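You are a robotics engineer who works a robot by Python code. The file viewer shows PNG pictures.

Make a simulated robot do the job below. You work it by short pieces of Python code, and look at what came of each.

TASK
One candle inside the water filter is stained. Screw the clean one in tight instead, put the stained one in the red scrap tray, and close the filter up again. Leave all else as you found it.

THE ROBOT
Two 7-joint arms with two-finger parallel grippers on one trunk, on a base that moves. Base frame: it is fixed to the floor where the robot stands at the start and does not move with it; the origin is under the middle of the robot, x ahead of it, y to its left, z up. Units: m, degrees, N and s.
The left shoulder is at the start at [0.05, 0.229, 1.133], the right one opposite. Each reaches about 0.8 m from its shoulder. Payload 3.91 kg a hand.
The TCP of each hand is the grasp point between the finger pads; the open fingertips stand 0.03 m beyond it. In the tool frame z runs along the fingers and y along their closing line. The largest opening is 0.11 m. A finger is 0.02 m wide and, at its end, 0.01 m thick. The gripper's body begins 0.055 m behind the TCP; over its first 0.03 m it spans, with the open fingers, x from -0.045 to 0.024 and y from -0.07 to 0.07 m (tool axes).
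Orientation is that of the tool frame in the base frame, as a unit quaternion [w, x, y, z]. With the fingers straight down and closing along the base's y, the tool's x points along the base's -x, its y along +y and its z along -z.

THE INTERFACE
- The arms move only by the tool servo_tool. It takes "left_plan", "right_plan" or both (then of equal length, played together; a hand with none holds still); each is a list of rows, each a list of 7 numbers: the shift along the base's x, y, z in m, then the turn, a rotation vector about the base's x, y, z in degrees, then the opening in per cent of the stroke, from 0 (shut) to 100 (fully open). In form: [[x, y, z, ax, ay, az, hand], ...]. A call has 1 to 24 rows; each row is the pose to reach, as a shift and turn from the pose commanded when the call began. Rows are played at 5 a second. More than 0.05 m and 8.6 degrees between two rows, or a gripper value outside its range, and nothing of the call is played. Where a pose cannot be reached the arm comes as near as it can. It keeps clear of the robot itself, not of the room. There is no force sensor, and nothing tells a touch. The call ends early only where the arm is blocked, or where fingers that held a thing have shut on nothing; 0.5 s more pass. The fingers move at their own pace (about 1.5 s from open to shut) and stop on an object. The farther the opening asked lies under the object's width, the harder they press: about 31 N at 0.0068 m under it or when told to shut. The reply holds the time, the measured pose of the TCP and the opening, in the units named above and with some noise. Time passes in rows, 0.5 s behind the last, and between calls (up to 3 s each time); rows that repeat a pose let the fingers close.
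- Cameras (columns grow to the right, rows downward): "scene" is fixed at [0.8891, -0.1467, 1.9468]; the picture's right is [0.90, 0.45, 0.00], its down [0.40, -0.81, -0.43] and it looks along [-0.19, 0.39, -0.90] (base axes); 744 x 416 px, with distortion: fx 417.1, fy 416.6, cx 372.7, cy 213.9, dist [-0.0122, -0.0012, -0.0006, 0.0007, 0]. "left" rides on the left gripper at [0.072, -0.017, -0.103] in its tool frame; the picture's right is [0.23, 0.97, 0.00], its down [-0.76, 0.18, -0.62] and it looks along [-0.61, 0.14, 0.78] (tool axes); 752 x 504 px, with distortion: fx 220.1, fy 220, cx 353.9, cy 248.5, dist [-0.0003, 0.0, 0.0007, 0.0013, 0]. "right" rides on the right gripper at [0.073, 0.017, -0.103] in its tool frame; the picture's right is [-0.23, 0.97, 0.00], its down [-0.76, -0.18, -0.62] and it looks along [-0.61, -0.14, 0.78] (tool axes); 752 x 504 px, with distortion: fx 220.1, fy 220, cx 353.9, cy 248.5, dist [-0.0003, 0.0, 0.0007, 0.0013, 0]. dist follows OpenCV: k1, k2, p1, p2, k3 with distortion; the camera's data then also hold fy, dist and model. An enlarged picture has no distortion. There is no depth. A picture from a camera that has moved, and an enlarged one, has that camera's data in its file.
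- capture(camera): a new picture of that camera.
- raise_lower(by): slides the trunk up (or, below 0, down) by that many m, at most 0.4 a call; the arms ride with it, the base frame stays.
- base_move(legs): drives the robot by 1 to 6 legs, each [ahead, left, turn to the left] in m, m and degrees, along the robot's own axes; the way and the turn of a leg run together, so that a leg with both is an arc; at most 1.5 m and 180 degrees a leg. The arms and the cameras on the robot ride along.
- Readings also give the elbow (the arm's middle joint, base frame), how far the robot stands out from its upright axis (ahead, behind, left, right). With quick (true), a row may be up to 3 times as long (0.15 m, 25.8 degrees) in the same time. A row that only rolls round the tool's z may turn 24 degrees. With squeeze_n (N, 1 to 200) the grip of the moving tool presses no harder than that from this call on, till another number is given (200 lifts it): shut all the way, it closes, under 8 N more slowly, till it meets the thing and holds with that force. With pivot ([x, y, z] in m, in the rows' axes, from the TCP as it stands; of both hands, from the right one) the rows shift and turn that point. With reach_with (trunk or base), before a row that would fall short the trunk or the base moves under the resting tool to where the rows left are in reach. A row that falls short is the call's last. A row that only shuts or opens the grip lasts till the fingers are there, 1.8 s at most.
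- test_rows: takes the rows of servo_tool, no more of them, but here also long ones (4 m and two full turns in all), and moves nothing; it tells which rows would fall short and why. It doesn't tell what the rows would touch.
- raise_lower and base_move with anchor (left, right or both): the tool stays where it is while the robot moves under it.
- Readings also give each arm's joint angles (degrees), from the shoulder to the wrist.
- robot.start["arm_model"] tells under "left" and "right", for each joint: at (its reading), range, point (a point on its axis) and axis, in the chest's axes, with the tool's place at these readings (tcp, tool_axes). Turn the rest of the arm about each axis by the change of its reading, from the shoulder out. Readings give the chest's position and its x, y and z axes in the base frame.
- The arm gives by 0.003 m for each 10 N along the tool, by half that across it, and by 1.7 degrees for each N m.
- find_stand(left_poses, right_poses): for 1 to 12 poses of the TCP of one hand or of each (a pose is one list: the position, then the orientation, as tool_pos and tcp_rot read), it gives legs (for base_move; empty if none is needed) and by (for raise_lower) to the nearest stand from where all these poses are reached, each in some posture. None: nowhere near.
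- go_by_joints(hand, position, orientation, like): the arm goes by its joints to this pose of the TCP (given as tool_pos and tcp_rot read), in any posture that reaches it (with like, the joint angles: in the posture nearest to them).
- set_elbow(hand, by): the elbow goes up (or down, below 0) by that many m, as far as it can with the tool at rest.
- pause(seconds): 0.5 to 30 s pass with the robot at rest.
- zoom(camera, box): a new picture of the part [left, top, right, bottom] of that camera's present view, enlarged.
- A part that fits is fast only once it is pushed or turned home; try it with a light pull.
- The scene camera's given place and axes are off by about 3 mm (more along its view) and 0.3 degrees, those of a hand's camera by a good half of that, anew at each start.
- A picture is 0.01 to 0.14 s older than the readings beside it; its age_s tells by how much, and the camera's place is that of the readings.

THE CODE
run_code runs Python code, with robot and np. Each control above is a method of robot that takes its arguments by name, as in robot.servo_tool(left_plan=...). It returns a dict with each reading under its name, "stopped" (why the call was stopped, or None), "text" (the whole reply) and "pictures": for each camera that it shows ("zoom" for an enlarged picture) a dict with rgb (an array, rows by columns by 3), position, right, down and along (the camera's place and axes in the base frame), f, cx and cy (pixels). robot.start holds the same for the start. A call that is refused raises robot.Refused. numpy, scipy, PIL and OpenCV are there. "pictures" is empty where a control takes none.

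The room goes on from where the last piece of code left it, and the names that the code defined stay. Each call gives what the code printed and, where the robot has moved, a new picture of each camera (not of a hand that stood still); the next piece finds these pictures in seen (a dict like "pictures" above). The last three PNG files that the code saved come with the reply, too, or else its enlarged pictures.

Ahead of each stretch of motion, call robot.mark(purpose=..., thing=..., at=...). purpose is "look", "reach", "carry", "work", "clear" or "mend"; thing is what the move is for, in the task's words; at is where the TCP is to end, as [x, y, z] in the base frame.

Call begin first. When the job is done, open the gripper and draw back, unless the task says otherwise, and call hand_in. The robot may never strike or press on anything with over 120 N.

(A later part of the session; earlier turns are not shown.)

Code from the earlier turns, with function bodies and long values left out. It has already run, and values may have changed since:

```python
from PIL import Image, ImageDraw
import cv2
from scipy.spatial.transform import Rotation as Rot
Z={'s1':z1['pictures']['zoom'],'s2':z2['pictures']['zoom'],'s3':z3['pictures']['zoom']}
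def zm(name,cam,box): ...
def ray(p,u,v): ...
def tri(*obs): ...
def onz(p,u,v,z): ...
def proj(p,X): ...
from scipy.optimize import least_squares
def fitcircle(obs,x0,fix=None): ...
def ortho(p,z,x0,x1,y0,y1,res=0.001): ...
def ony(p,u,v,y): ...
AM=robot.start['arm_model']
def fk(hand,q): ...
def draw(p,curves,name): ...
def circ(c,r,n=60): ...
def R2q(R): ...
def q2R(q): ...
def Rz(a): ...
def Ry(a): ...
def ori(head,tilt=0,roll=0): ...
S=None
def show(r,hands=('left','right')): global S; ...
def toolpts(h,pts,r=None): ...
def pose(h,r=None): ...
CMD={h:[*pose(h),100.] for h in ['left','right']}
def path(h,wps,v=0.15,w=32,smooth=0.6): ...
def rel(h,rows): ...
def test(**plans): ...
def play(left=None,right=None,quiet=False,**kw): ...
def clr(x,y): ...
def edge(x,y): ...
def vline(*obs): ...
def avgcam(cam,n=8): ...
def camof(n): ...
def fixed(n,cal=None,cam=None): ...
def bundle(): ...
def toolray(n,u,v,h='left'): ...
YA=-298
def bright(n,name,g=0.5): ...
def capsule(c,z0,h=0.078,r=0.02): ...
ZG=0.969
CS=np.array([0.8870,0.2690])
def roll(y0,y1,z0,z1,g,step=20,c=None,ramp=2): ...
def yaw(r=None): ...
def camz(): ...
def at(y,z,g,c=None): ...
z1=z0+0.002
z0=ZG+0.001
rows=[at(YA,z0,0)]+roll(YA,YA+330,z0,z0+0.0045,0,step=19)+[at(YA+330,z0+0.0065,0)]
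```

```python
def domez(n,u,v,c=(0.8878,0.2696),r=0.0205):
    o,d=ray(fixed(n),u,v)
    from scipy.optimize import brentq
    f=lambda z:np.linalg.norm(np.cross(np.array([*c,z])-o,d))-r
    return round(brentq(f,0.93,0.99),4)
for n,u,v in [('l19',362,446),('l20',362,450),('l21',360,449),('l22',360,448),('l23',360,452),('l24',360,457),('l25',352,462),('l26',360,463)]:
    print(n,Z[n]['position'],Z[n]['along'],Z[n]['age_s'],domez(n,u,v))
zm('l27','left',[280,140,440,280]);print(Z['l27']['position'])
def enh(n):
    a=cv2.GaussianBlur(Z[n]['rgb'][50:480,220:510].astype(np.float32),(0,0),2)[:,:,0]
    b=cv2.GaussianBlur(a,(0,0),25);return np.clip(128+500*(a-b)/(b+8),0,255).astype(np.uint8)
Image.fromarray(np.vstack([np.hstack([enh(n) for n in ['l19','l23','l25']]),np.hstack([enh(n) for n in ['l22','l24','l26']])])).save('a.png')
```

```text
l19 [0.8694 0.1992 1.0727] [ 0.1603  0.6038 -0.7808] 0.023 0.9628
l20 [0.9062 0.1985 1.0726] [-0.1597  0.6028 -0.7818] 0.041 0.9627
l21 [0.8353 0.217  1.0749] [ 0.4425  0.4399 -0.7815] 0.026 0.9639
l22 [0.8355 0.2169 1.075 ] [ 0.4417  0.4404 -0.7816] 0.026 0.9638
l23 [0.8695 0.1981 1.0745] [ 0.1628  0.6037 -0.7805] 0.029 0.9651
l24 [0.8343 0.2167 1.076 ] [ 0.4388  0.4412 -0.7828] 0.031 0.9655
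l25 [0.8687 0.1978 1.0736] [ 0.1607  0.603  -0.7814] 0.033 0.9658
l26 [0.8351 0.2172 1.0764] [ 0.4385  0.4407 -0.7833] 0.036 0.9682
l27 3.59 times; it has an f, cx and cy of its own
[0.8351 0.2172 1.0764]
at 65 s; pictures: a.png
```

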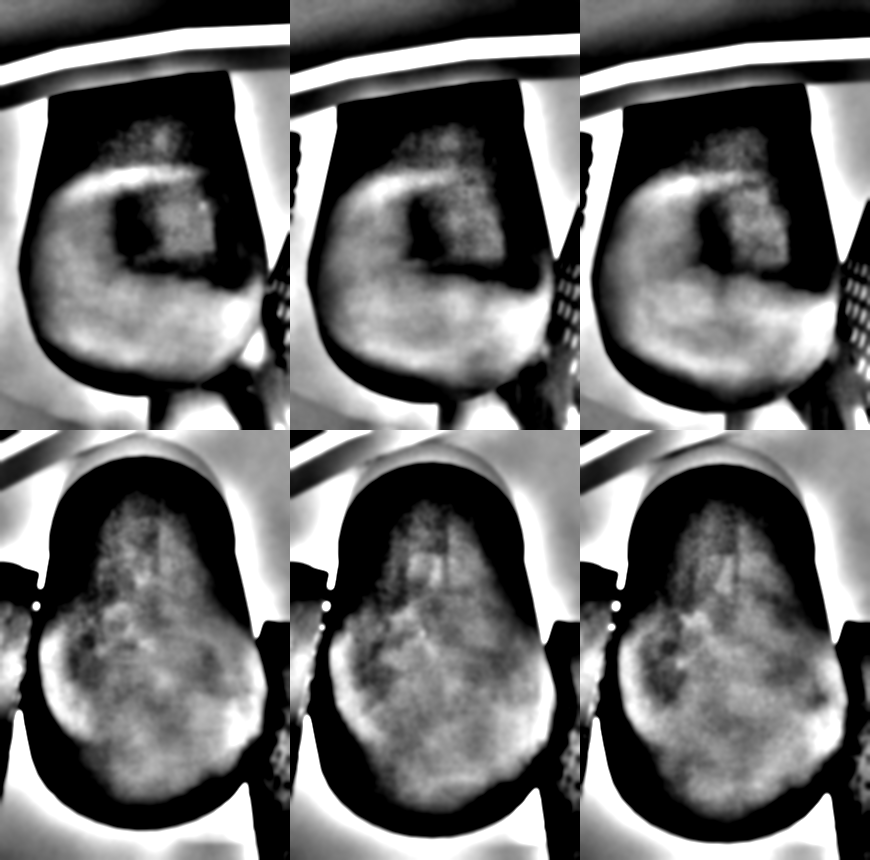

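```python
z1=z0+0.002;z0=ZG+0.002
rows=[at(YA+330,z1,0),at(YA+330,z1,46)]+roll(YA+330,YA,z1,z0,46,step=22)
play(left=rows);print(yaw(),camz())
zm('l28','left',[280,140,440,280]);bright('l28','a.png')
rows=[at(YA,z0,0)]+roll(YA,YA+150,z0,z0+0.004,0,step=19)
if not S['stopped'] and test(left=rows):
    play(left=rows);print(yaw(),camz())
zm('l29','left',[280,140,440,280]);bright('l29','b.png')
```

```text
t 69.8 stopped None base [0.3706, -0.118, -20.1] chest [0.3709, -0.1204, 1.1317]
  left [0.8876, 0.2717, 0.9707] [0.001, -0.513, 0.859, 0.001] gap 0.0503 q [139.0, 15.7, 130.6, 96.3, 29.0, 48.6, -166.0] elbow [0.7209, 0.0992, 1.3447]
["left joints allow a turn about the tool's z of: [40.0, -360.0]"]
61.69 [0.8681 0.1979 1.0753]
l28 3.59 times; it has an f, cx and cy of its own
test: every row is in reach
t 72.6 stopped None base [0.3706, -0.118, -20.1] chest [0.3711, -0.1204, 1.1317]
  left [0.888, 0.2706, 0.9771] [0.0, 0.961, 0.277, 0.001] gap 0.0401 q [117.3, 2.7, 109.8, 96.1, 63.2, 68.3, -36.7] elbow [0.7653, 0.0122, 1.2694]
["left joints allow a turn about the tool's z of: [190.0, -210.0]"]
-147.84 [0.9396 0.3228 1.0797]
l29 3.59 times; it has an f, cx and cy of its own
at 73 s; pictures: scene, left, a.png, b.png
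```

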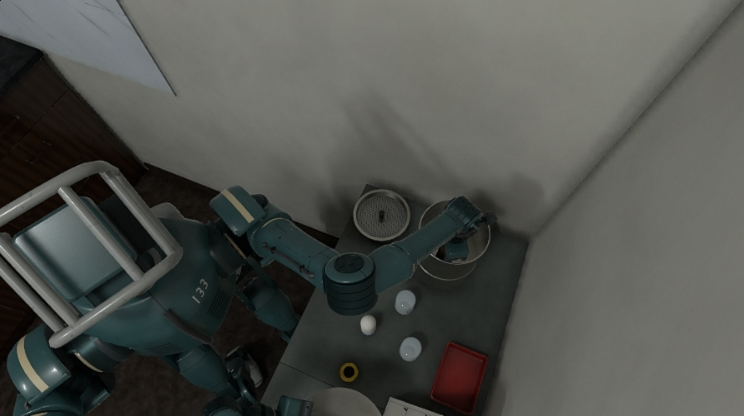

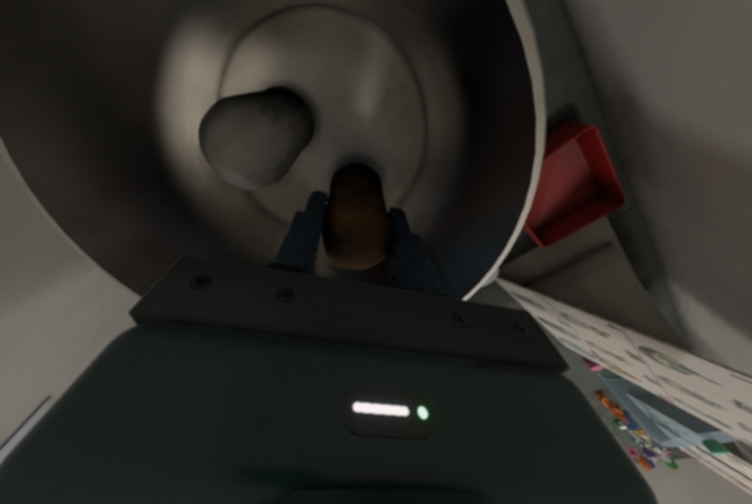

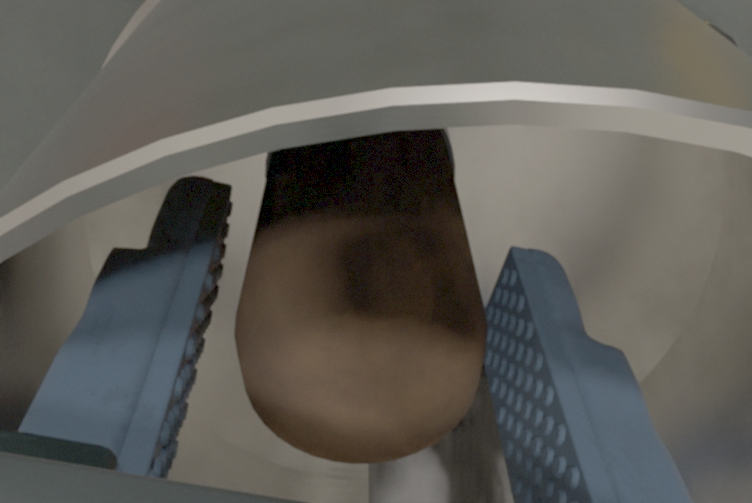

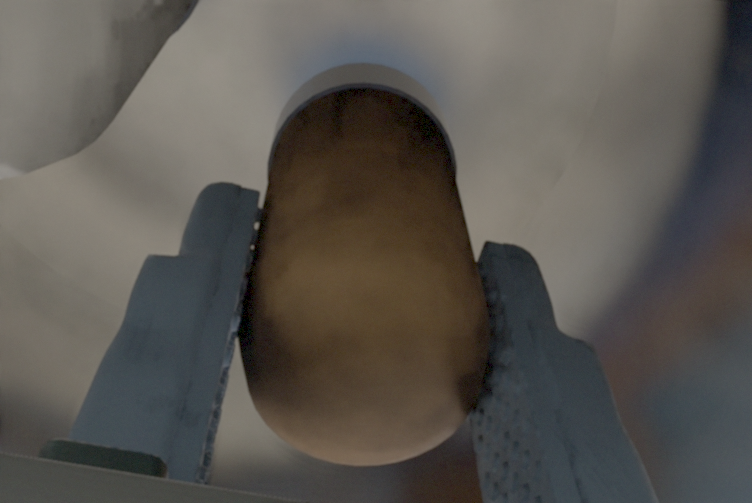

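```python
YB=YA+150
robot.mark(purpose="carry",thing="stained candle",at=[1.045,0.04,0.845])
za=camz()[2]
play(left=[at(YB,z0+0.004+d,0) for d in (0.002,0.005,0.009)]);zb=camz()[2];print(zb-za)
if zb-za>0.006:
    play(left=path('left',[([*CS,1.125],ori(YB),0)],v=0.14,smooth=0.4))
zm('l30','left',[300,100,410,200]);bright('l30','a.png');zm('s18','scene',[405,190,505,280]);bright('s18','b.png',0.7)
```

```text
t 73.7 stopped None base [0.3706, -0.118, -20.1] chest [0.3711, -0.1204, 1.1317]
  left [0.8883, 0.27, 0.9847] [0.001, 0.962, 0.274, 0.001] gap 0.0401 q [118.1, 2.3, 109.0, 96.1, 62.4, 69.3, -36.6] elbow [0.7649, 0.0099, 1.2717]
["left joints allow a turn about the tool's z of: [190.0, -210.0]"]
0.008199999999999985
t 75.7 stopped None base [0.3706, -0.118, -20.1] chest [0.3711, -0.1204, 1.1317]
  left [0.8901, 0.2701, 1.1267] [0.001, 0.961, 0.275, 0.001] gap 0.0401 q [127.9, 0.0, 97.3, 86.0, 51.8, 86.7, -30.4] elbow [0.7365, 0.0108, 1.3194]
["left joints allow a turn about the tool's z of: [190.0, -210.0]"]
l30 5.02 times; it has an f, cx and cy of its own
s18 4.62 times; it has an f, cx and cy of its own
at 76 s; pictures: scene, left, a.png, b.png
```

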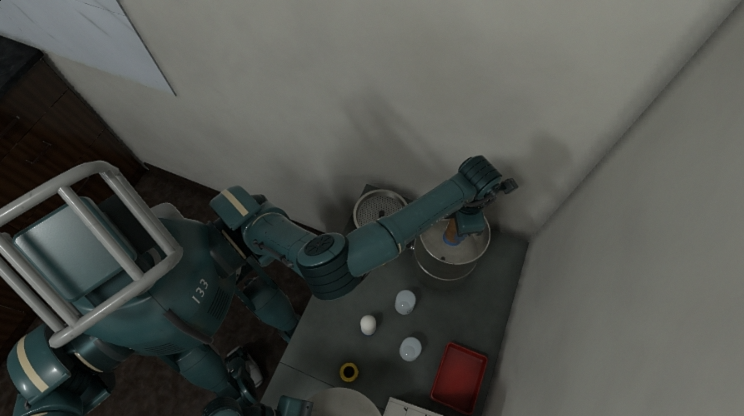

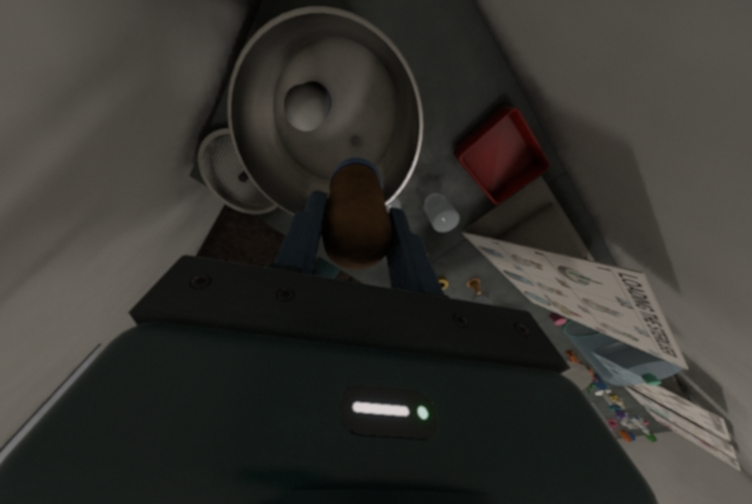

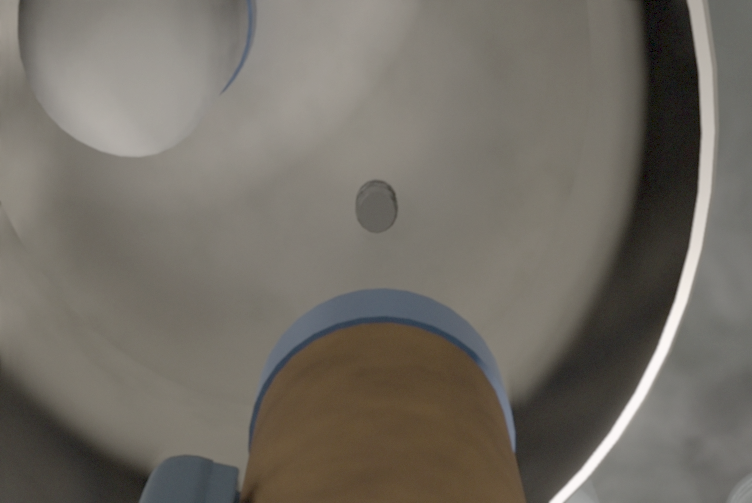

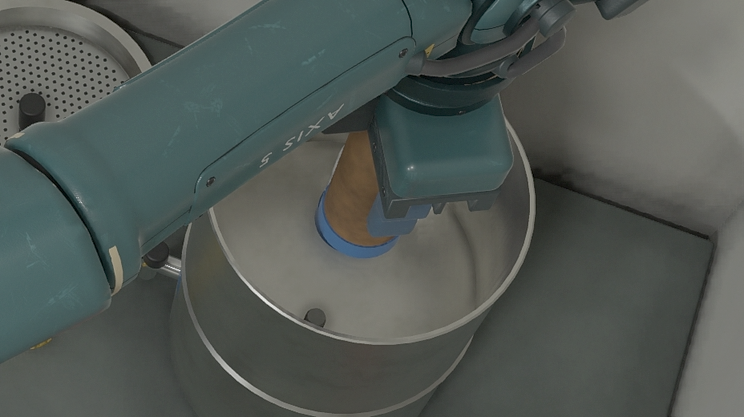

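```python
zm('s19','scene',[432,248,454,266]);zm('l31','left',[345,130,367,152]);zm('l32','left',[420,80,700,380])
bright('s19','a.png',0.7);bright('l31','b.png');bright('l32','c.png',0.7)
def chest(r=None):
    r=r or S
    return np.array(r['chest position']),np.array(r['chest axes']).T
def fkw(h,q):
    c,Rc=chest();p,R,pts=fk(h,q);return c+Rc@p,Rc@R,c+pts@Rc.T
def sim(h,q,rows):
    q=np.array(q,float);out=[];lo,hi=np.array(AM[h]['range']).T
    for p,R,g in rows:
        for it in range(6):
            p0,R0,pts=fkw(h,q);e=np.r_[p-p0,Rot.from_matrix(R@R0.T).as_rotvec()]
            J=np.zeros((6,7))
            for i in range(7):
                d=q.copy();d[i]+=0.01;p1,R1,_=fkw(h,d);J[:,i]=np.r_[p1-p0,Rot.from_matrix(R1@R0.T).as_rotvec()]/np.radians(0.01)
            q=np.clip(q+np.degrees(J.T@np.linalg.solve(J@J.T+1e-6*np.eye(6),e))*(0.5 if it<2 else 1),lo,hi)
        out.append((q.round(1),fkw(h,q)[2][3].round(3)))
    return out
print(sim('left',[141.7,18.8,133.5,95.9,22,46.9,-160.7],roll(YA,YA+330,ZG,ZG,0))[-1])
save=list(CMD['left'])
for y1,y2 in [(-88,-88),(-20,-20),(-100,-130)]:
    q=S['left_joint angles']
    for wps in [[([1.042,0.04,1.12],ori((YB+y1)/2),0),([1.042,0.04,0.85],ori(y1),0)],[([1.042,0.04,0.95],ori(y1),0),([0.78,0.042,0.95],ori(y2),0),([0.78,0.042,0.84],ori(y2),0)],[([0.78,0.042,1.12],ori((y2+32)/2),0),([*CS,1.12],ori(32),0),([*CS,0.98],ori(32),0)]]:
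        rows=path('left',wps);o=sim('left',q,rows);q=o[-1][0];CMD['left']=list(rows[-1]);print(y1,y2,o[-1],'min elbow y',min(o,key=lambda a:a[1][1])[1])
    CMD['left']=list(save)
```

```text
s19 15.35 times; it has an f, cx and cy of its own
l31 15.05 times; it has an f, cx and cy of its own
l32 1.68 times; it has an f, cx and cy of its own
(array([103.3,  -0.8,  97.6,  96.6,  77.5,  81.3, 138. ]), array([ 0.786, -0.011,  1.2  ]))
-88 -88 (array([ 89.7, -10.7, 109.8,  57.3,  79.2,  73.2,  66.9]), array([ 0.773, -0.064,  1.123])) min elbow y [ 0.765 -0.071  1.177]
-88 -88 (array([121.2, -23. , 147. , 128.2,  91.5,  38.6,  23.7]), array([ 0.699, -0.115,  1.267])) min elbow y [ 0.731 -0.118  1.19 ]
-88 -88 (array([135.1,  11.3, 125.6,  96.4,  37.9,  53.3, 158.1]), array([0.73 , 0.074, 1.337])) min elbow y [ 0.697 -0.114  1.272]
-20 -20 (array([ 87.2, -11.4, 104.5,  57.3,  84.1,  75.8, 134.5]), array([ 0.771, -0.067,  1.112])) min elbow y [ 0.766 -0.075  1.162]
-20 -20 (array([121.2, -23. , 147. , 128.2,  91.5,  38.6,  91.7]), array([ 0.699, -0.115,  1.267])) min elbow y [ 0.734 -0.119  1.174]
-20 -20 (array([140.6,  15.4, 130.6,  96.4,  27.3,  49.6, 165.5]), array([0.715, 0.101, 1.351])) min elbow y [ 0.697 -0.114  1.272]
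-100 -130 (array([ 90.2, -10.5, 110.9,  57.3,  78.2,  72.6,  55. ]), array([ 0.773, -0.064,  1.126])) min elbow y [ 0.765 -0.071  1.179]
-100 -130 (array([121.2, -23. , 147. , 128.2,  91.5,  38.6, -18.3]), array([ 0.699, -0.115,  1.267])) min elbow y [ 0.73  -0.117  1.195]
-100 -130 (array([132.3,   9.4, 123. ,  96.4,  42.8,  55.6, 154.8]), array([0.737, 0.061, 1.328])) min elbow y [ 0.698 -0.114  1.271]
at 76 s; pictures: a.png, b.png, c.png
```

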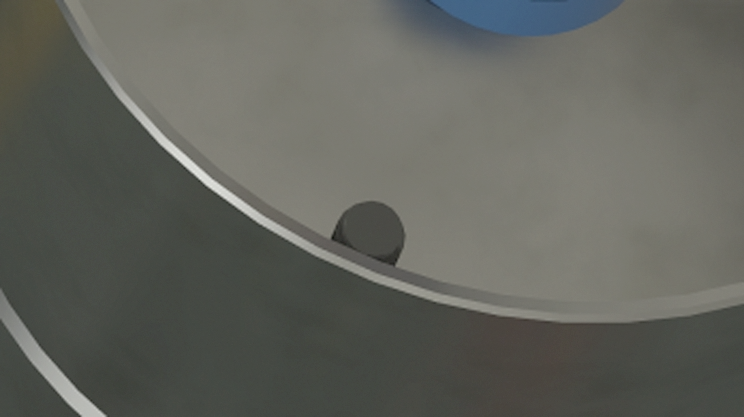

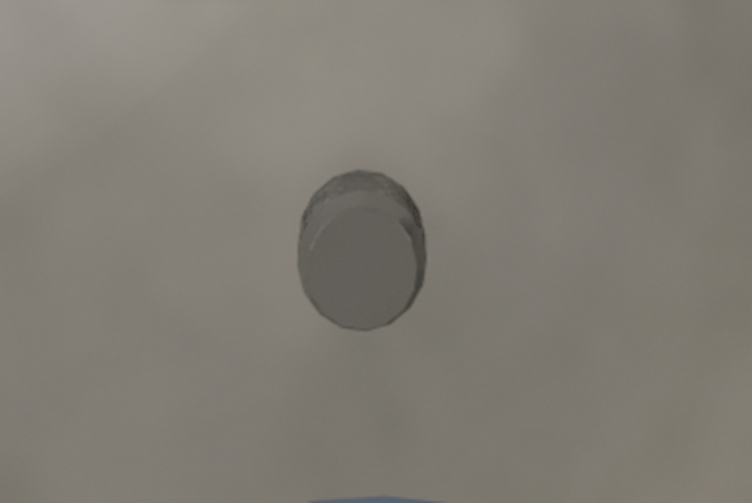

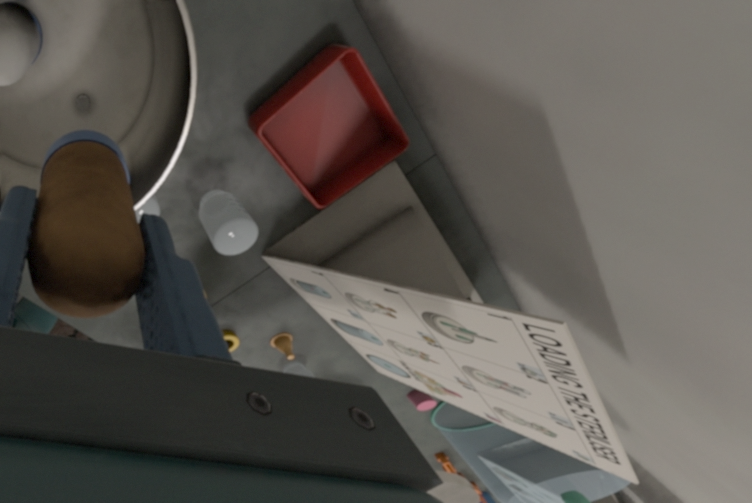

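```python
F=lambda *o: tri(*[(fixed(a),u,v) for a,u,v in o])
print('stud',F(('s19',373,231),('l31',363,270)), 'r',57*0.33/Z['l31']['f'])
print('tray NL',F(('l32',258,132),('l3',563,304),('s3',415,291),('l8',199,357)))
print('tray NR',F(('l32',320,208),('l3',343,273),('s3',381,384),('l8',63,381),('r6',269,307)))
print('tray FR',F(('l32',409,145),('l3',378,422),('s3',451,414),('l8',89,474),('r6',286,385)))
print('tray FL',F(('l32',352,47),('s3',477,317),('l8',212,452)))
print('board top',F(('l32',566,323),('l3',72,476),('right1',399,272)))
print('table back',onz(fixed('l32'),436,153,0.761),onz(fixed('l32'),355,0,0.761))
def swivel(h,q,dz):
    q=np.array(q,float);p,R,pts=fkw(h,q);z=pts[3][2]+dz
    for i in range(300):
        q1=q.copy();q1[0]+=0.5;q1=sim(h,q1,[(p,R,0)])[-1][0]
        if fkw(h,q1)[2][3][2]>z: break
        q=q1
    return q
for dz in [0.07,0.085]:
  q0=swivel('left',S['left_joint angles'],dz);print(dz,q0,fkw('left',q0)[2][3])
  for y1,y2 in [(-88,-88),(-20,-20)]:
    q=q0
    for wps in [[([1.042,0.04,1.12],ori((YB+y1)/2),0),([1.042,0.04,0.85],ori(y1),0)],[([1.042,0.04,0.95],ori(y1),0),([0.78,0.042,0.95],ori(y2),0),([0.78,0.042,0.84],ori(y2),0)],[([0.78,0.042,1.12],ori((y2+20)/2),0),([*CS,1.12],ori(20),0),([*CS,0.98],ori(20),0)]]:
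        rows=path('left',wps);o=sim('left',q,rows);q=o[-1][0];CMD['left']=list(rows[-1]);print(y1,y2,o[-1],'min elbow y',min(o,key=lambda a:a[1][1])[1])
    print(sim('left',q,roll(20,-310,0.975,0.975,0))[-1])
    CMD['left']=list(save)
```

```text
stud (array([0.8885, 0.2696, 0.8983]), [0.001, 0.001]) r 0.005679004891008998
tray NL (array([0.9923, 0.0996, 0.8001]), [0.0043, 0.0065, 0.0028, 0.0015])
tray NR (array([ 1.0006, -0.0485,  0.7947]), [0.0042, 0.0015, 0.0018, 0.0016, 0.0052])
tray FR (array([ 1.1071, -0.0393,  0.7996]), [0.0022, 0.0012, 0.0007, 0.0028, 0.0016])
tray FL (array([1.0952, 0.1063, 0.8044]), [0.002, 0.0011, 0.0017])
board top (array([ 1.0643, -0.0891,  1.0182]), [0.0047, 0.0032, 0.0029])
table back [ 1.1456 -0.109   0.761 ] [1.1308 0.1228 0.761 ]
0.07 [149.9   8.  122.1  86.   22.5  72.  -10.9] [0.66923982 0.07851953 1.38986343]
-88 -88 (array([100.3,  -4. , 134.7,  57.3,  53.8,  61.4,  72.4]), array([ 0.783, -0.035,  1.173])) min elbow y [ 0.767 -0.038  1.232]
-88 -88 (array([121.2, -23. , 147. , 128.2,  91.5,  38.6,  23.7]), array([ 0.699, -0.115,  1.267])) min elbow y [ 0.699 -0.115  1.267]
-88 -88 (array([135.9,  11.9, 126.3,  96.4,  36.4,  52.7, 147.1]), array([0.728, 0.078, 1.339])) min elbow y [ 0.697 -0.114  1.272]
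(array([ 168.7,   47.6,  147. ,   97. ,  -43.4,   55.1, -124.5]), array([0.63 , 0.281, 1.325]))
-20 -20 (array([ 96.4,  -7.2, 124.9,  57.3,  64.4,  65.8, 137.5]), array([ 0.779, -0.049,  1.155])) min elbow y [ 0.767 -0.053  1.212]
-20 -20 (array([121.2, -23. , 147. , 128.2,  91.5,  38.6,  91.7]), array([ 0.699, -0.115,  1.267])) min elbow y [ 0.699 -0.115  1.267]
-20 -20 (array([141.5,  16.2, 131.4,  96.4,  25.2,  49. , 155. ]), array([0.712, 0.107, 1.353])) min elbow y [ 0.697 -0.114  1.272]
(array([ 168.9,   47.8,  147. ,   97.1,  -43.7,   55.2, -124.3]), array([0.629, 0.282, 1.325]))
0.085 [154.   10.7 126.9  86.   15.6  70.4  -5.9] [0.65601651 0.09755353 1.39749035]
-88 -88 (array([102.2,  -2. , 139.9,  57.3,  47.7,  59.2,  74.5]), array([ 0.785, -0.025,  1.182])) min elbow y [ 0.773 -0.028  1.227]
-88 -88 (array([121.2, -23. , 147. , 128.2,  91.5,  38.6,  23.7]), array([ 0.699, -0.115,  1.267])) min elbow y [ 0.699 -0.115  1.267]
-88 -88 (array([135.9,  11.9, 126.3,  96.4,  36.4,  52.7, 147.1]), array([0.728, 0.078, 1.339])) min elbow y [ 0.697 -0.114  1.272]
(array([ 168.7,   47.6,  147. ,   97. ,  -43.4,   55.1, -124.5]), array([0.63 , 0.281, 1.325]))
-20 -20 (array([ 98.3,  -5.8, 129.4,  57.3,  59.7,  63.8, 138.7]), array([ 0.781, -0.043,  1.164])) min elbow y [ 0.772 -0.046  1.207]
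-20 -20 (array([121.2, -23. , 147. , 128.2,  91.5,  38.6,  91.7]), array([ 0.699, -0.115,  1.267])) min elbow y [ 0.699 -0.115  1.267]
-20 -20 (array([141.5,  16.2, 131.4,  96.4,  25.2,  49. , 155. ]), array([0.712, 0.107, 1.353])) min elbow y [ 0.697 -0.114  1.272]
(array([ 168.9,   47.8,  147. ,   97.1,  -43.7,   55.2, -124.3]), array([0.629, 0.282, 1.325]))
at 76 s; pictures: none, as the robot has not moved
```

```python
def feas(h,wrist,c,head):
    """elbow swivels whose shoulder joints are in range; returns (q1,q2,q3,q4,elbow)"""
    Rc=Rz(head);w=Rc.T@(np.array(wrist)-c);out=[];q=np.array([120,0,120,90.,0,0,0])
    for q3 in range(147,59,-5):
        def res(x): return fk(h,[x[0],x[1],q3,x[2],0,0,0])[2][5]-w
        s=least_squares(res,q[[0,1,3]]);q[[0,1,3]]=s.x
        if s.x[1]>=-23 and s.x[0]<=170 and s.cost<1e-8: out.append((s.x.round(0),q3,(c+Rc@fk(h,[s.x[0],s.x[1],q3,s.x[2],0,0,0])[2][3]).round(3)))
    return out
c0=np.array(S['chest position'])
for name,c,hd in [('now',c0,-20),('up',c0+[0,0,0.14],-20),('turn30',c0,-30),('turn35',c0,-35),('right8',c0+[0,-0.08,0],-20),('right8 25',c0+[0,-0.08,0],-25),('back',c0+[-0.1,0.03,0],-20)]:
    for z in [0.84,0.95,1.12]:
        o=feas('left',[0.78,0.042,z+0.19],c,hd);print(name,z,len(o),o[:1],o[-1:])
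print(robot.test_rows(left_plan=rel('left',[(np.array([1.042,0.04,1.12]),ori(-118),0),(np.array([1.042,0.04,0.85]),ori(-88),0),(np.array([1.042,0.04,0.95]),ori(-88),0),(np.array([0.78,0.042,0.95]),ori(-88),0),(np.array([0.78,0.042,0.84]),ori(-88),0)]))['text'])
```

```text
now 0.84 0 [] []
now 0.95 0 [] []
now 1.12 0 [] []
up 0.84 0 [] []
up 0.95 0 [] []
up 1.12 0 [] []
turn30 0.84 3 [(array([123.,  -9., 135.]), 147, array([ 0.743, -0.111,  1.286]))] [(array([113., -21., 135.]), 137, array([ 0.719, -0.171,  1.233]))]
turn30 0.95 3 [(array([153.,  -6., 139.]), 147, array([ 0.654, -0.042,  1.4  ]))] [(array([142., -20., 139.]), 137, array([ 0.652, -0.124,  1.355]))]
turn30 1.12 0 [] []
turn35 0.84 5 [(array([128.,   6., 138.]), 147, array([ 0.774, -0.071,  1.308]))] [(array([103., -22., 138.]), 127, array([ 0.724, -0.208,  1.187]))]
turn35 0.95 6 [(array([167.,  15., 142.]), 147, array([0.664, 0.066, 1.416]))] [(array([130., -23., 142.]), 122, array([ 0.672, -0.18 ,  1.311]))]
turn35 1.12 0 [] []
right8 0.84 4 [(array([124.,  -3., 128.]), 147, array([ 0.744, -0.099,  1.293]))] [(array([110., -20., 128.]), 132, array([ 0.731, -0.187,  1.219]))]
right8 0.95 4 [(array([151.,  -1., 131.]), 147, array([ 0.653, -0.052,  1.395]))] [(array([135., -19., 131.]), 132, array([ 0.672, -0.161,  1.333]))]
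right8 1.12 2 [(array([169., -17., 120.]), 137, array([ 0.54 , -0.098,  1.424]))] [(array([164., -21., 120.]), 132, array([ 0.551, -0.124,  1.412]))]
right8 25 0.84 8 [(array([130.,  11., 131.]), 147, array([ 0.761, -0.054,  1.314]))] [(array([ 34., -22., 131.]), 62, array([ 0.628, -0.179,  0.895]))]
right8 25 0.95 8 [(array([164.,  18., 135.]), 147, array([0.644, 0.042, 1.408]))] [(array([ 60., -21., 135.]), 62, array([ 0.71 , -0.21 ,  0.992]))]
right8 25 1.12 2 [(array([166., -18., 123.]), 127, array([ 0.554, -0.122,  1.42 ]))] [(array([161., -21., 123.]), 122, array([ 0.567, -0.146,  1.408]))]
back 0.84 1 [(array([117., -21., 105.]), 147, array([ 0.614, -0.08 ,  1.249]))] [(array([117., -21., 105.]), 147, array([ 0.614, -0.08 ,  1.249]))]
back 0.95 1 [(array([134., -22., 108.]), 147, array([ 0.568, -0.067,  1.323]))] [(array([134., -22., 108.]), 147, array([ 0.568, -0.067,  1.323]))]
back 1.12 1 [(array([154., -19.,  99.]), 147, array([ 0.499, -0.028,  1.391]))] [(array([154., -19.,  99.]), 147, array([ 0.499, -0.028,  1.391]))]
left hand would fall short: row 4, 5 (row 4: the arm would meet the robot's body; short by 0.07 m and 0.0 degrees; another posture of the arm reaches the last pose; with reach_with the robot looks for a place from which the rows are in reach)
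at 76 s; pictures: scene
```

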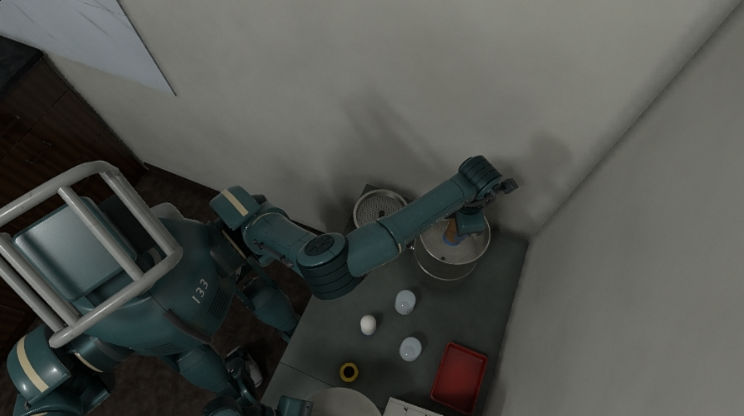

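```python
S_true=S
for dy in [0.12,0.16,0.19]:
  for y1,y2 in [(-88,-88),(-110,-130)]:
    off=np.array([0,dy,0]);q=S['left_joint angles'];CMD['left']=list(save);allrows=[]
    print('--',dy,y1,y2)
    for wps in [[([1.042,0.04,1.10],ori((YB+y1)/2),0),([1.042,0.04,0.85],ori(y1),0)],[([1.042,0.04,0.93],ori(y1),0),([0.78,0.042,0.93],ori(y2),0),([0.78,0.042,0.84],ori(y2),0)],[([0.78,0.042,0.96],ori(y2+20),0),([0.82,0.14,1.125],ori((y2+32)/2),0),([*CS,1.125],ori(10),0),([*CS,0.98],ori(32),0)]]:
        wps=[(np.array(p)+off,R,g) for p,R,g in wps];allrows+=wps
        rows=path('left',wps);o=sim('left',q,rows);q=o[-1][0];CMD['left']=list(rows[-1]);Q=np.array([a[0] for a in o])
        print(o[-1],'min elbow y',min(o,key=lambda a:a[1][1])[1],'q1max',Q[:,0].max(),'q2min',Q[:,1].min(),'q3max',Q[:,2].max())
    print(sim('left',q,roll(32,-298,0.975,0.975,0,c=CS+off[:2]))[-1])
    CMD['left']=list(save)
    print(robot.test_rows(left_plan=rel('left',allrows))['text'])
```

```text
-- 0.12 -88 -88
(array([ 90. ,   3.1, 111. ,  55.1,  77.7,  72.9,  55.7]), array([0.799, 0.005, 1.124])) min elbow y [ 0.792 -0.003  1.182] q1max 127.4 q2min -1.1 q3max 111.0
(array([ 99.6, -18.5, 120.6, 126. ,  99.1,  62.5,   4.8]), array([ 0.747, -0.101,  1.171])) min elbow y [ 0.728 -0.11   1.219] q1max 108.7 q2min -21.7 q3max 120.6
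(array([103. ,  20.5,  93.9,  77.5,  76.3,  84.5, 135.2]), array([0.8  , 0.102, 1.194])) min elbow y [ 0.721 -0.112  1.232] q1max 120.3 q2min -22.6 q3max 120.1
(array([ 139.2,   32.6,  124.6,   77.6,   21.6,   56.5, -170.1]), array([0.721, 0.188, 1.315]))
every row is in reach
-- 0.12 -110 -130
(array([ 91. ,   3.5, 113. ,  55.1,  75.5,  71.8,  33.9]), array([0.799, 0.007, 1.129])) min elbow y [ 7.920e-01 -1.000e-03  1.186e+00] q1max 127.5 q2min -1.0 q3max 113.0
(array([103.6, -16.1, 124.3, 126. ,  97.3,  57.8, -38. ]), array([ 0.751, -0.09 ,  1.192])) min elbow y [ 0.727 -0.102  1.239] q1max 112.7 q2min -20.1 q3max 124.3
(array([101.2,  20.4,  92.4,  77.5,  78.3,  86.2, 134.8]), array([0.801, 0.101, 1.186])) min elbow y [ 0.718 -0.105  1.251] q1max 121.1 q2min -21.6 q3max 123.8
(array([ 135.7,   30.6,  121.8,   77.6,   28.2,   58. , -172. ]), array([0.732, 0.175, 1.309]))
every row is in reach
-- 0.16 -88 -88
(array([ 89.6,   8.8, 111.4,  51.6,  76.7,  73.2,  53.5]), array([0.804, 0.036, 1.122])) min elbow y [0.736 0.01  1.318] q1max 127.4 q2min -0.3 q3max 111.4
(array([100.7,  -9.5, 120. , 123.1,  96.7,  60.7,  -0.5]), array([ 0.772, -0.059,  1.179])) min elbow y [ 0.752 -0.073  1.226] q1max 109.2 q2min -13.5 q3max 120.0
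(array([102.9,  28.2,  93.5,  68.5,  75.9,  85.4, 136.2]), array([0.795, 0.144, 1.189])) min elbow y [ 0.746 -0.074  1.238] q1max 119.9 q2min -14.2 q3max 119.5
(array([ 136.7,   38. ,  122.4,   68.6,   22.8,   61. , -172. ]), array([0.725, 0.212, 1.295]))
every row is in reach
-- 0.16 -110 -130
(array([ 90.6,   9.2, 113.4,  51.6,  74.5,  72.2,  31.8]), array([0.805, 0.037, 1.127])) min elbow y [0.736 0.01  1.318] q1max 127.5 q2min -0.3 q3max 113.4
(array([105. ,  -6.9, 123.6, 123.1,  94.4,  55.5, -43.1]), array([ 0.773, -0.045,  1.201])) min elbow y [ 0.75  -0.063  1.244] q1max 113.4 q2min -11.8 q3max 123.6
(array([101.4,  28.1,  92.2,  68.5,  77.9,  86.7, 135.9]), array([0.796, 0.143, 1.183])) min elbow y [ 0.736 -0.067  1.266] q1max 120.6 q2min -13.4 q3max 123.0
(array([ 134.3,   36.8,  120.5,   68.6,   27.3,   61.9, -172. ]), array([0.731, 0.204, 1.29 ]))
every row is in reach
-- 0.19 -88 -88
(array([ 89.2,  13.5, 111.7,  47.9,  75.8,  73.6,  52.5]), array([0.807, 0.061, 1.12 ])) min elbow y [0.736 0.011 1.318] q1max 127.4 q2min -0.1 q3max 111.7
(array([101.6,  -3. , 119.5, 120.3,  94.4,  59.3,  -3.5]), array([ 0.785, -0.026,  1.184])) min elbow y [ 0.766 -0.043  1.229] q1max 109.7 q2min -7.4 q3max 119.5
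(array([103. ,  34.4,  93.3,  60.5,  75.4,  86.1, 137.9]), array([0.786, 0.176, 1.185])) min elbow y [ 0.76  -0.045  1.241] q1max 119.8 q2min -8.2 q3max 118.9
(array([ 134.2,   42.6,  121.2,   60.6,   24. ,   65. , -172. ]), array([0.725, 0.231, 1.275]))
every row is in reach
-- 0.19 -110 -130
(array([ 90.1,  13.9, 113.7,  47.9,  73.6,  72.7,  30.8]), array([0.807, 0.063, 1.124])) min elbow y [0.736 0.011 1.318] q1max 127.4 q2min -0.1 q3max 113.7
(array([106.1,  -0.2, 122.9, 120.3,  91.6,  53.9, -45.8]), array([ 0.785, -0.011,  1.207])) min elbow y [ 0.762 -0.034  1.248] q1max 114.0 q2min -6.0 q3max 122.9
(array([101.6,  34.4,  92.1,  60.5,  77.4,  87.2, 137.7]), array([0.787, 0.176, 1.18 ])) min elbow y [ 0.75  -0.038  1.269] q1max 120.3 q2min -7.5 q3max 122.2
(array([ 132. ,   41.6,  119.4,   60.6,   28. ,   65.8, -172. ]), array([0.731, 0.225, 1.272]))
every row is in reach
at 76 s; pictures: scene
```

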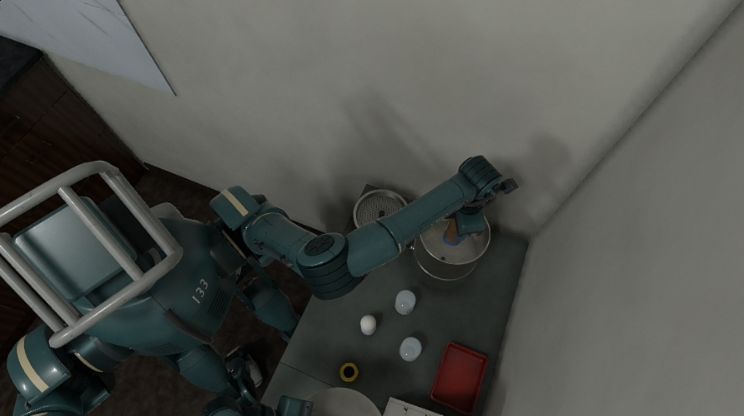

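```python
robot.mark(purpose="carry",thing="stained candle",at=[1.043,0.04,0.845])
r=robot.base_move(legs=[[0.066,-0.162,0]]);show(r)
for h in CMD: CMD[h][0],CMD[h][1]=pose(h)
zm('l33','left',[150,0,520,260])
T=np.array([[0.992,0.102,0.8],[1.001,-0.049,0.8],[1.107,-0.04,0.8],[1.097,0.109,0.8],[0.992,0.102,0.8]])
draw(fixed('l33'),[(T,(0,255,0)),(circ([0.885,0.3045,1.0095],0.0866),(255,0,0)),(circ([0.905,0.0334,0.85],0.026),(255,0,0))],'a.png')
```

```text
t 77.9 stopped None base [0.3784, -0.2939, -19.7] chest [0.3783, -0.2934, 1.1324]
  left [0.8938, 0.0992, 1.1248] [0.001, 0.961, 0.275, 0.0] gap 0.0401 q [127.8, 0.0, 97.3, 86.0, 51.8, 86.6, -30.4] elbow [0.7403, -0.1572, 1.3181]
  right [0.847, -0.3912, 1.1159] [0.495, -0.114, 0.859, 0.067] gap 0.0264 q [110.2, 22.0, -95.0, 114.9, -129.6, 58.3, -103.3] elbow [0.5748, -0.7098, 1.2302]
l33 1.92 times; it has an f, cx and cy of its own
at 78 s; pictures: scene, right, left, a.png
```

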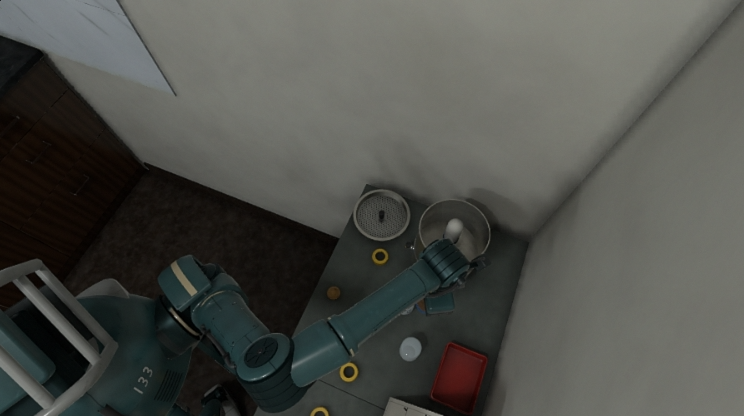

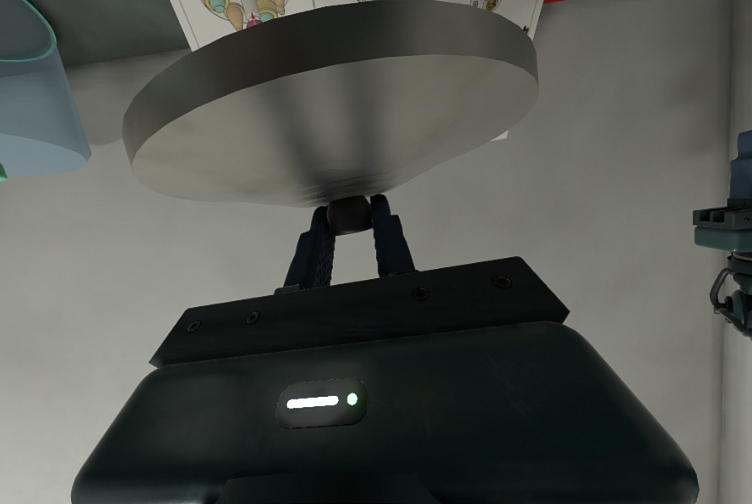

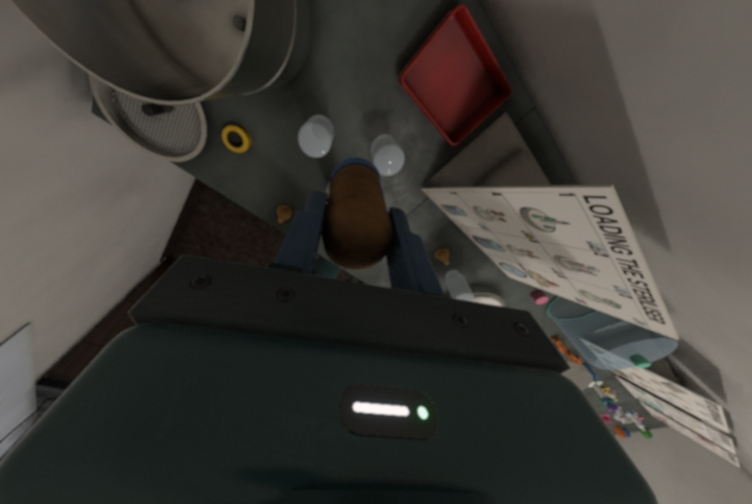

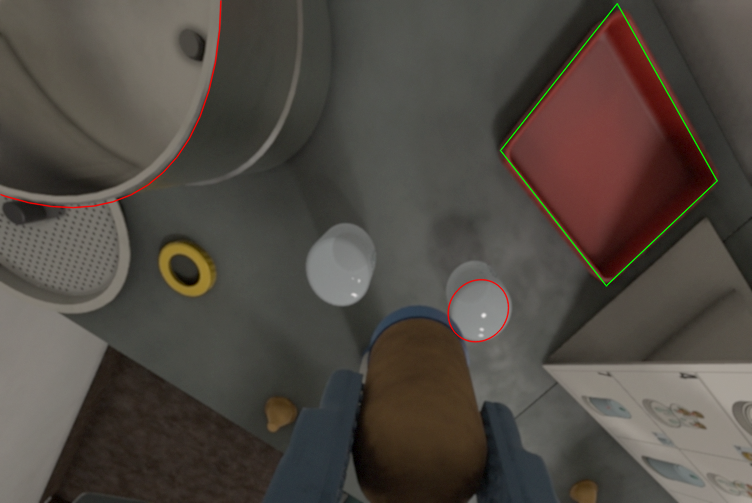

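```python
TR=np.array([1.043,0.04]);YT=-85
rows=path('left',[([1.035,0.043,0.99],ori(YT-5),0),([*TR,0.94],ori(YT),0),([*TR,0.86],ori(YT),0,0.1)],v=0.16,w=38)
if test(left=rows):
    play(left=rows)
zm('s20','scene',[410,320,500,416]);zm('l34','left',[220,60,500,290]);bright('s20','a.png',0.7);bright('l34','b.png',0.7)
```

```text
test: every row is in reach
t 81.7 stopped None base [0.3784, -0.2943, -19.7] chest [0.377, -0.293, 1.1322]
  left [1.0428, 0.039, 0.8589] [-0.001, 0.676, 0.737, 0.001] gap 0.0401 q [89.9, 8.8, 109.0, 53.7, 78.5, 74.6, 54.0] elbow [0.8116, -0.138, 1.1233]
["left joints allow a turn about the tool's z of: [230.0, -110.0]"]
s20 4.30 times; it has an f, cx and cy of its own
l34 2.18 times; it has an f, cx and cy of its own
at 82 s; pictures: scene, left, a.png, b.png
```

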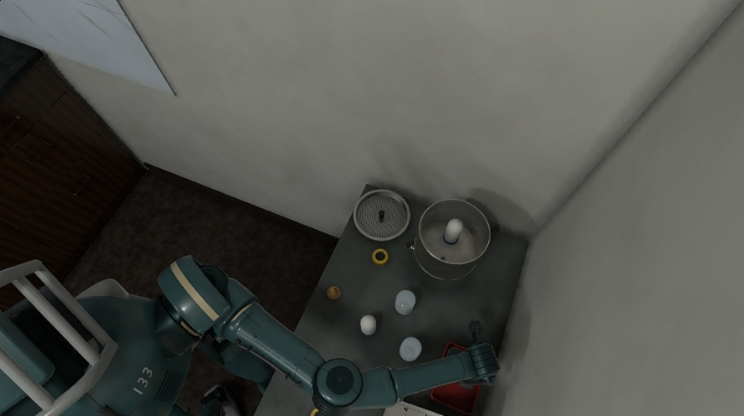

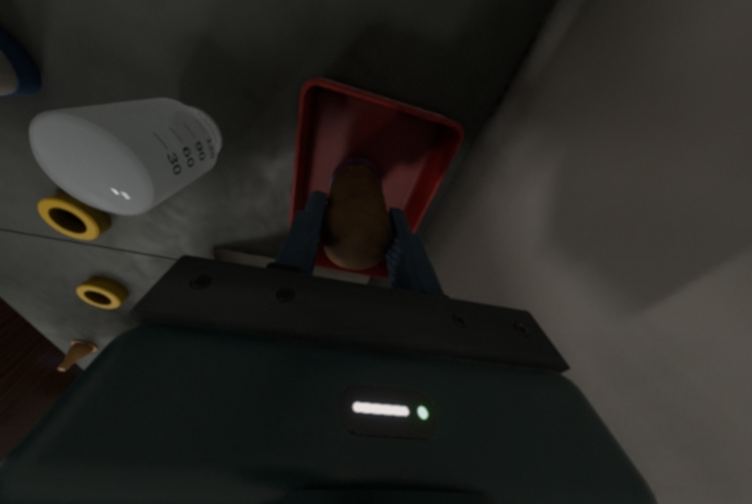

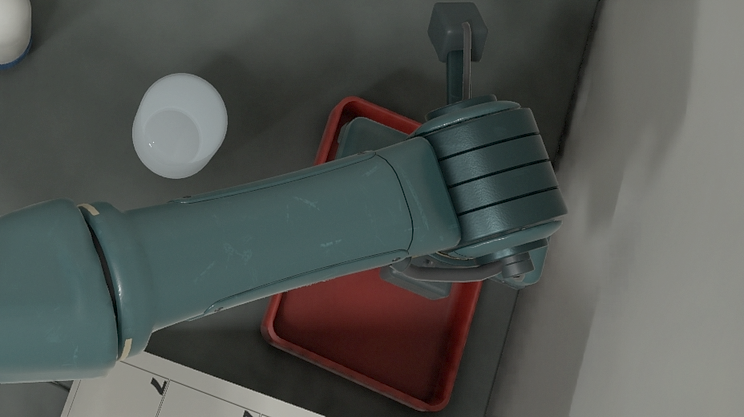

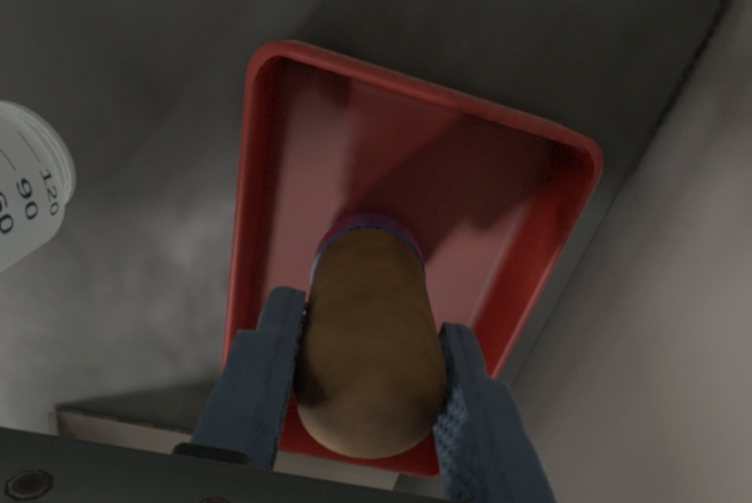

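```python
za=camz()
play(left=path('left',[([*TR,0.8425],ori(YT),0)],v=0.03,smooth=0.4));zb=camz();print(zb-za)
zm('l35','left',[220,60,500,290]);bright('l35','b.png',0.7);zm('s21','scene',[405,190,505,280]);bright('s21','a.png',0.7)
```

```text
t 82.8 stopped None base [0.3784, -0.2943, -19.7] chest [0.3769, -0.2939, 1.1331]
  left [1.043, 0.0391, 0.8447] [-0.001, 0.676, 0.737, 0.001] gap 0.0401 q [88.1, 9.5, 109.7, 51.9, 79.1, 73.5, 54.8] elbow [0.8127, -0.1334, 1.1164]
["left joints allow a turn about the tool's z of: [230.0, -110.0]"]
[ 0.0022 -0.0012 -0.0154]
l35 2.18 times; it has an f, cx and cy of its own
s21 4.62 times; it has an f, cx and cy of its own
at 83 s; pictures: scene, left, b.png, a.png
```

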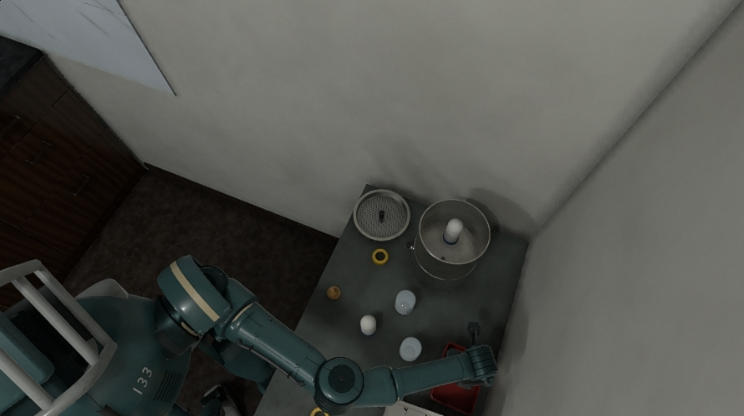

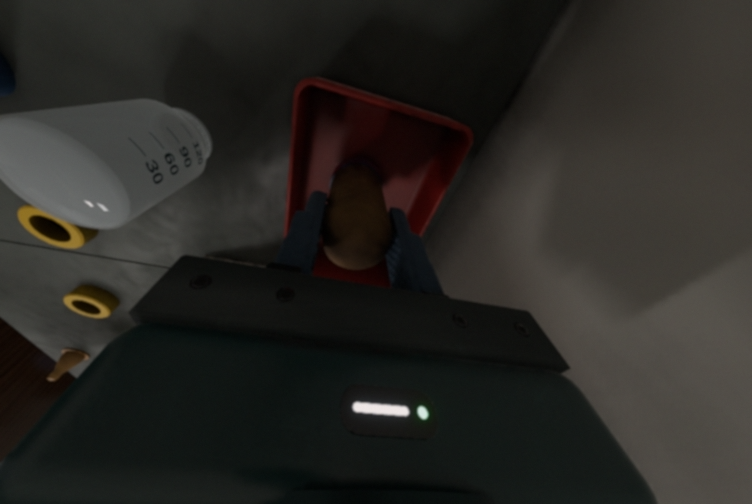

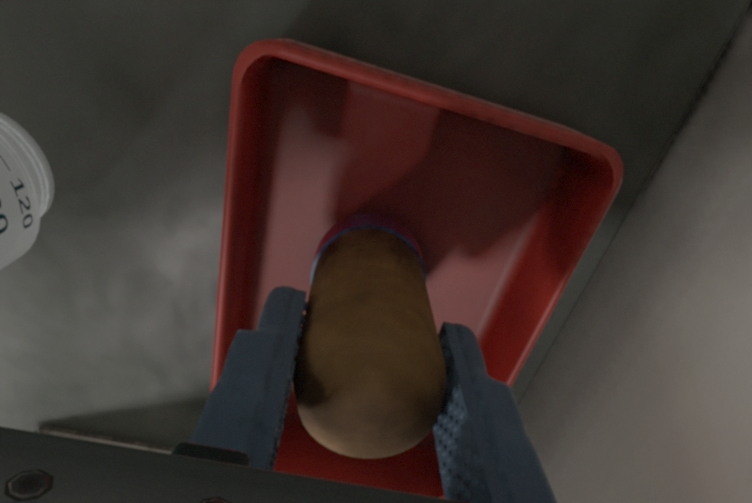

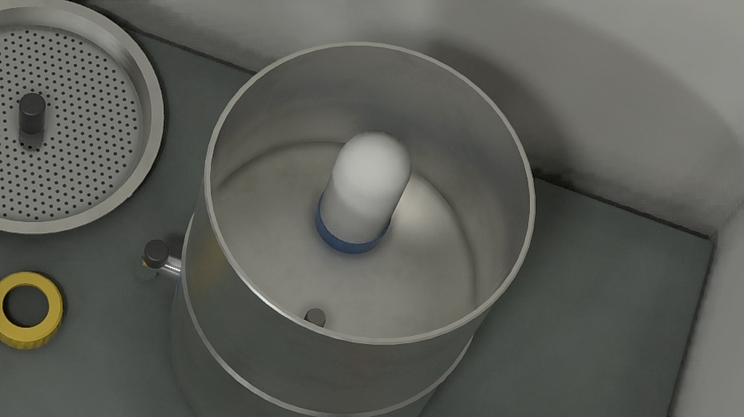

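```python
CC=np.array([0.7797,0.0424])
robot.mark(purpose="clear",thing="stained candle",at=[*TR,0.93])
play(left=[at(YT,0.8435,55,TR)])
rows=path('left',[([*TR,0.90],ori(YT),58,0.1),([*TR,0.955],ori(YT),60),([*CC,0.955],ori(YT),60),([*CC,0.915],ori(YT),60,0.1)],v=0.17,smooth=0.5)
if test(left=rows):
    robot.mark(purpose="reach",thing="clean candle",at=[*CC,0.841])
    play(left=rows)
zm('l36','left',[280,110,440,270]);draw(fixed('l36'),capsule(CC,0.761,r=0.0205),'a.png');zm('s22','scene',[410,320,500,416]);bright('s22','b.png',0.7)
```

```text
t 83.6 stopped None base [0.3784, -0.2943, -19.7] chest [0.3774, -0.2938, 1.1329]
  left [1.0446, 0.038, 0.844] [-0.002, 0.676, 0.737, 0.001] gap 0.0604 q [88.0, 9.4, 109.7, 52.0, 79.2, 73.4, 54.8] elbow [0.811, -0.1362, 1.1172]
["left joints allow a turn about the tool's z of: [230.0, -110.0]"]
test: every row is in reach
t 87.3 stopped None base [0.3784, -0.2943, -19.7] chest [0.3774, -0.2938, 1.1332]
  left [0.7789, 0.0414, 0.915] [-0.001, 0.676, 0.737, 0.001] gap 0.0663 q [108.2, -11.5, 109.8, 126.8, 84.6, 66.6, 3.8] elbow [0.7656, -0.234, 1.2222]
["left joints allow a turn about the tool's z of: [280.0, -160.0]"]
l36 3.14 times; it has an f, cx and cy of its own
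s22 4.30 times; it has an f, cx and cy of its own
at 87 s; pictures: scene, left, a.png, b.png
```

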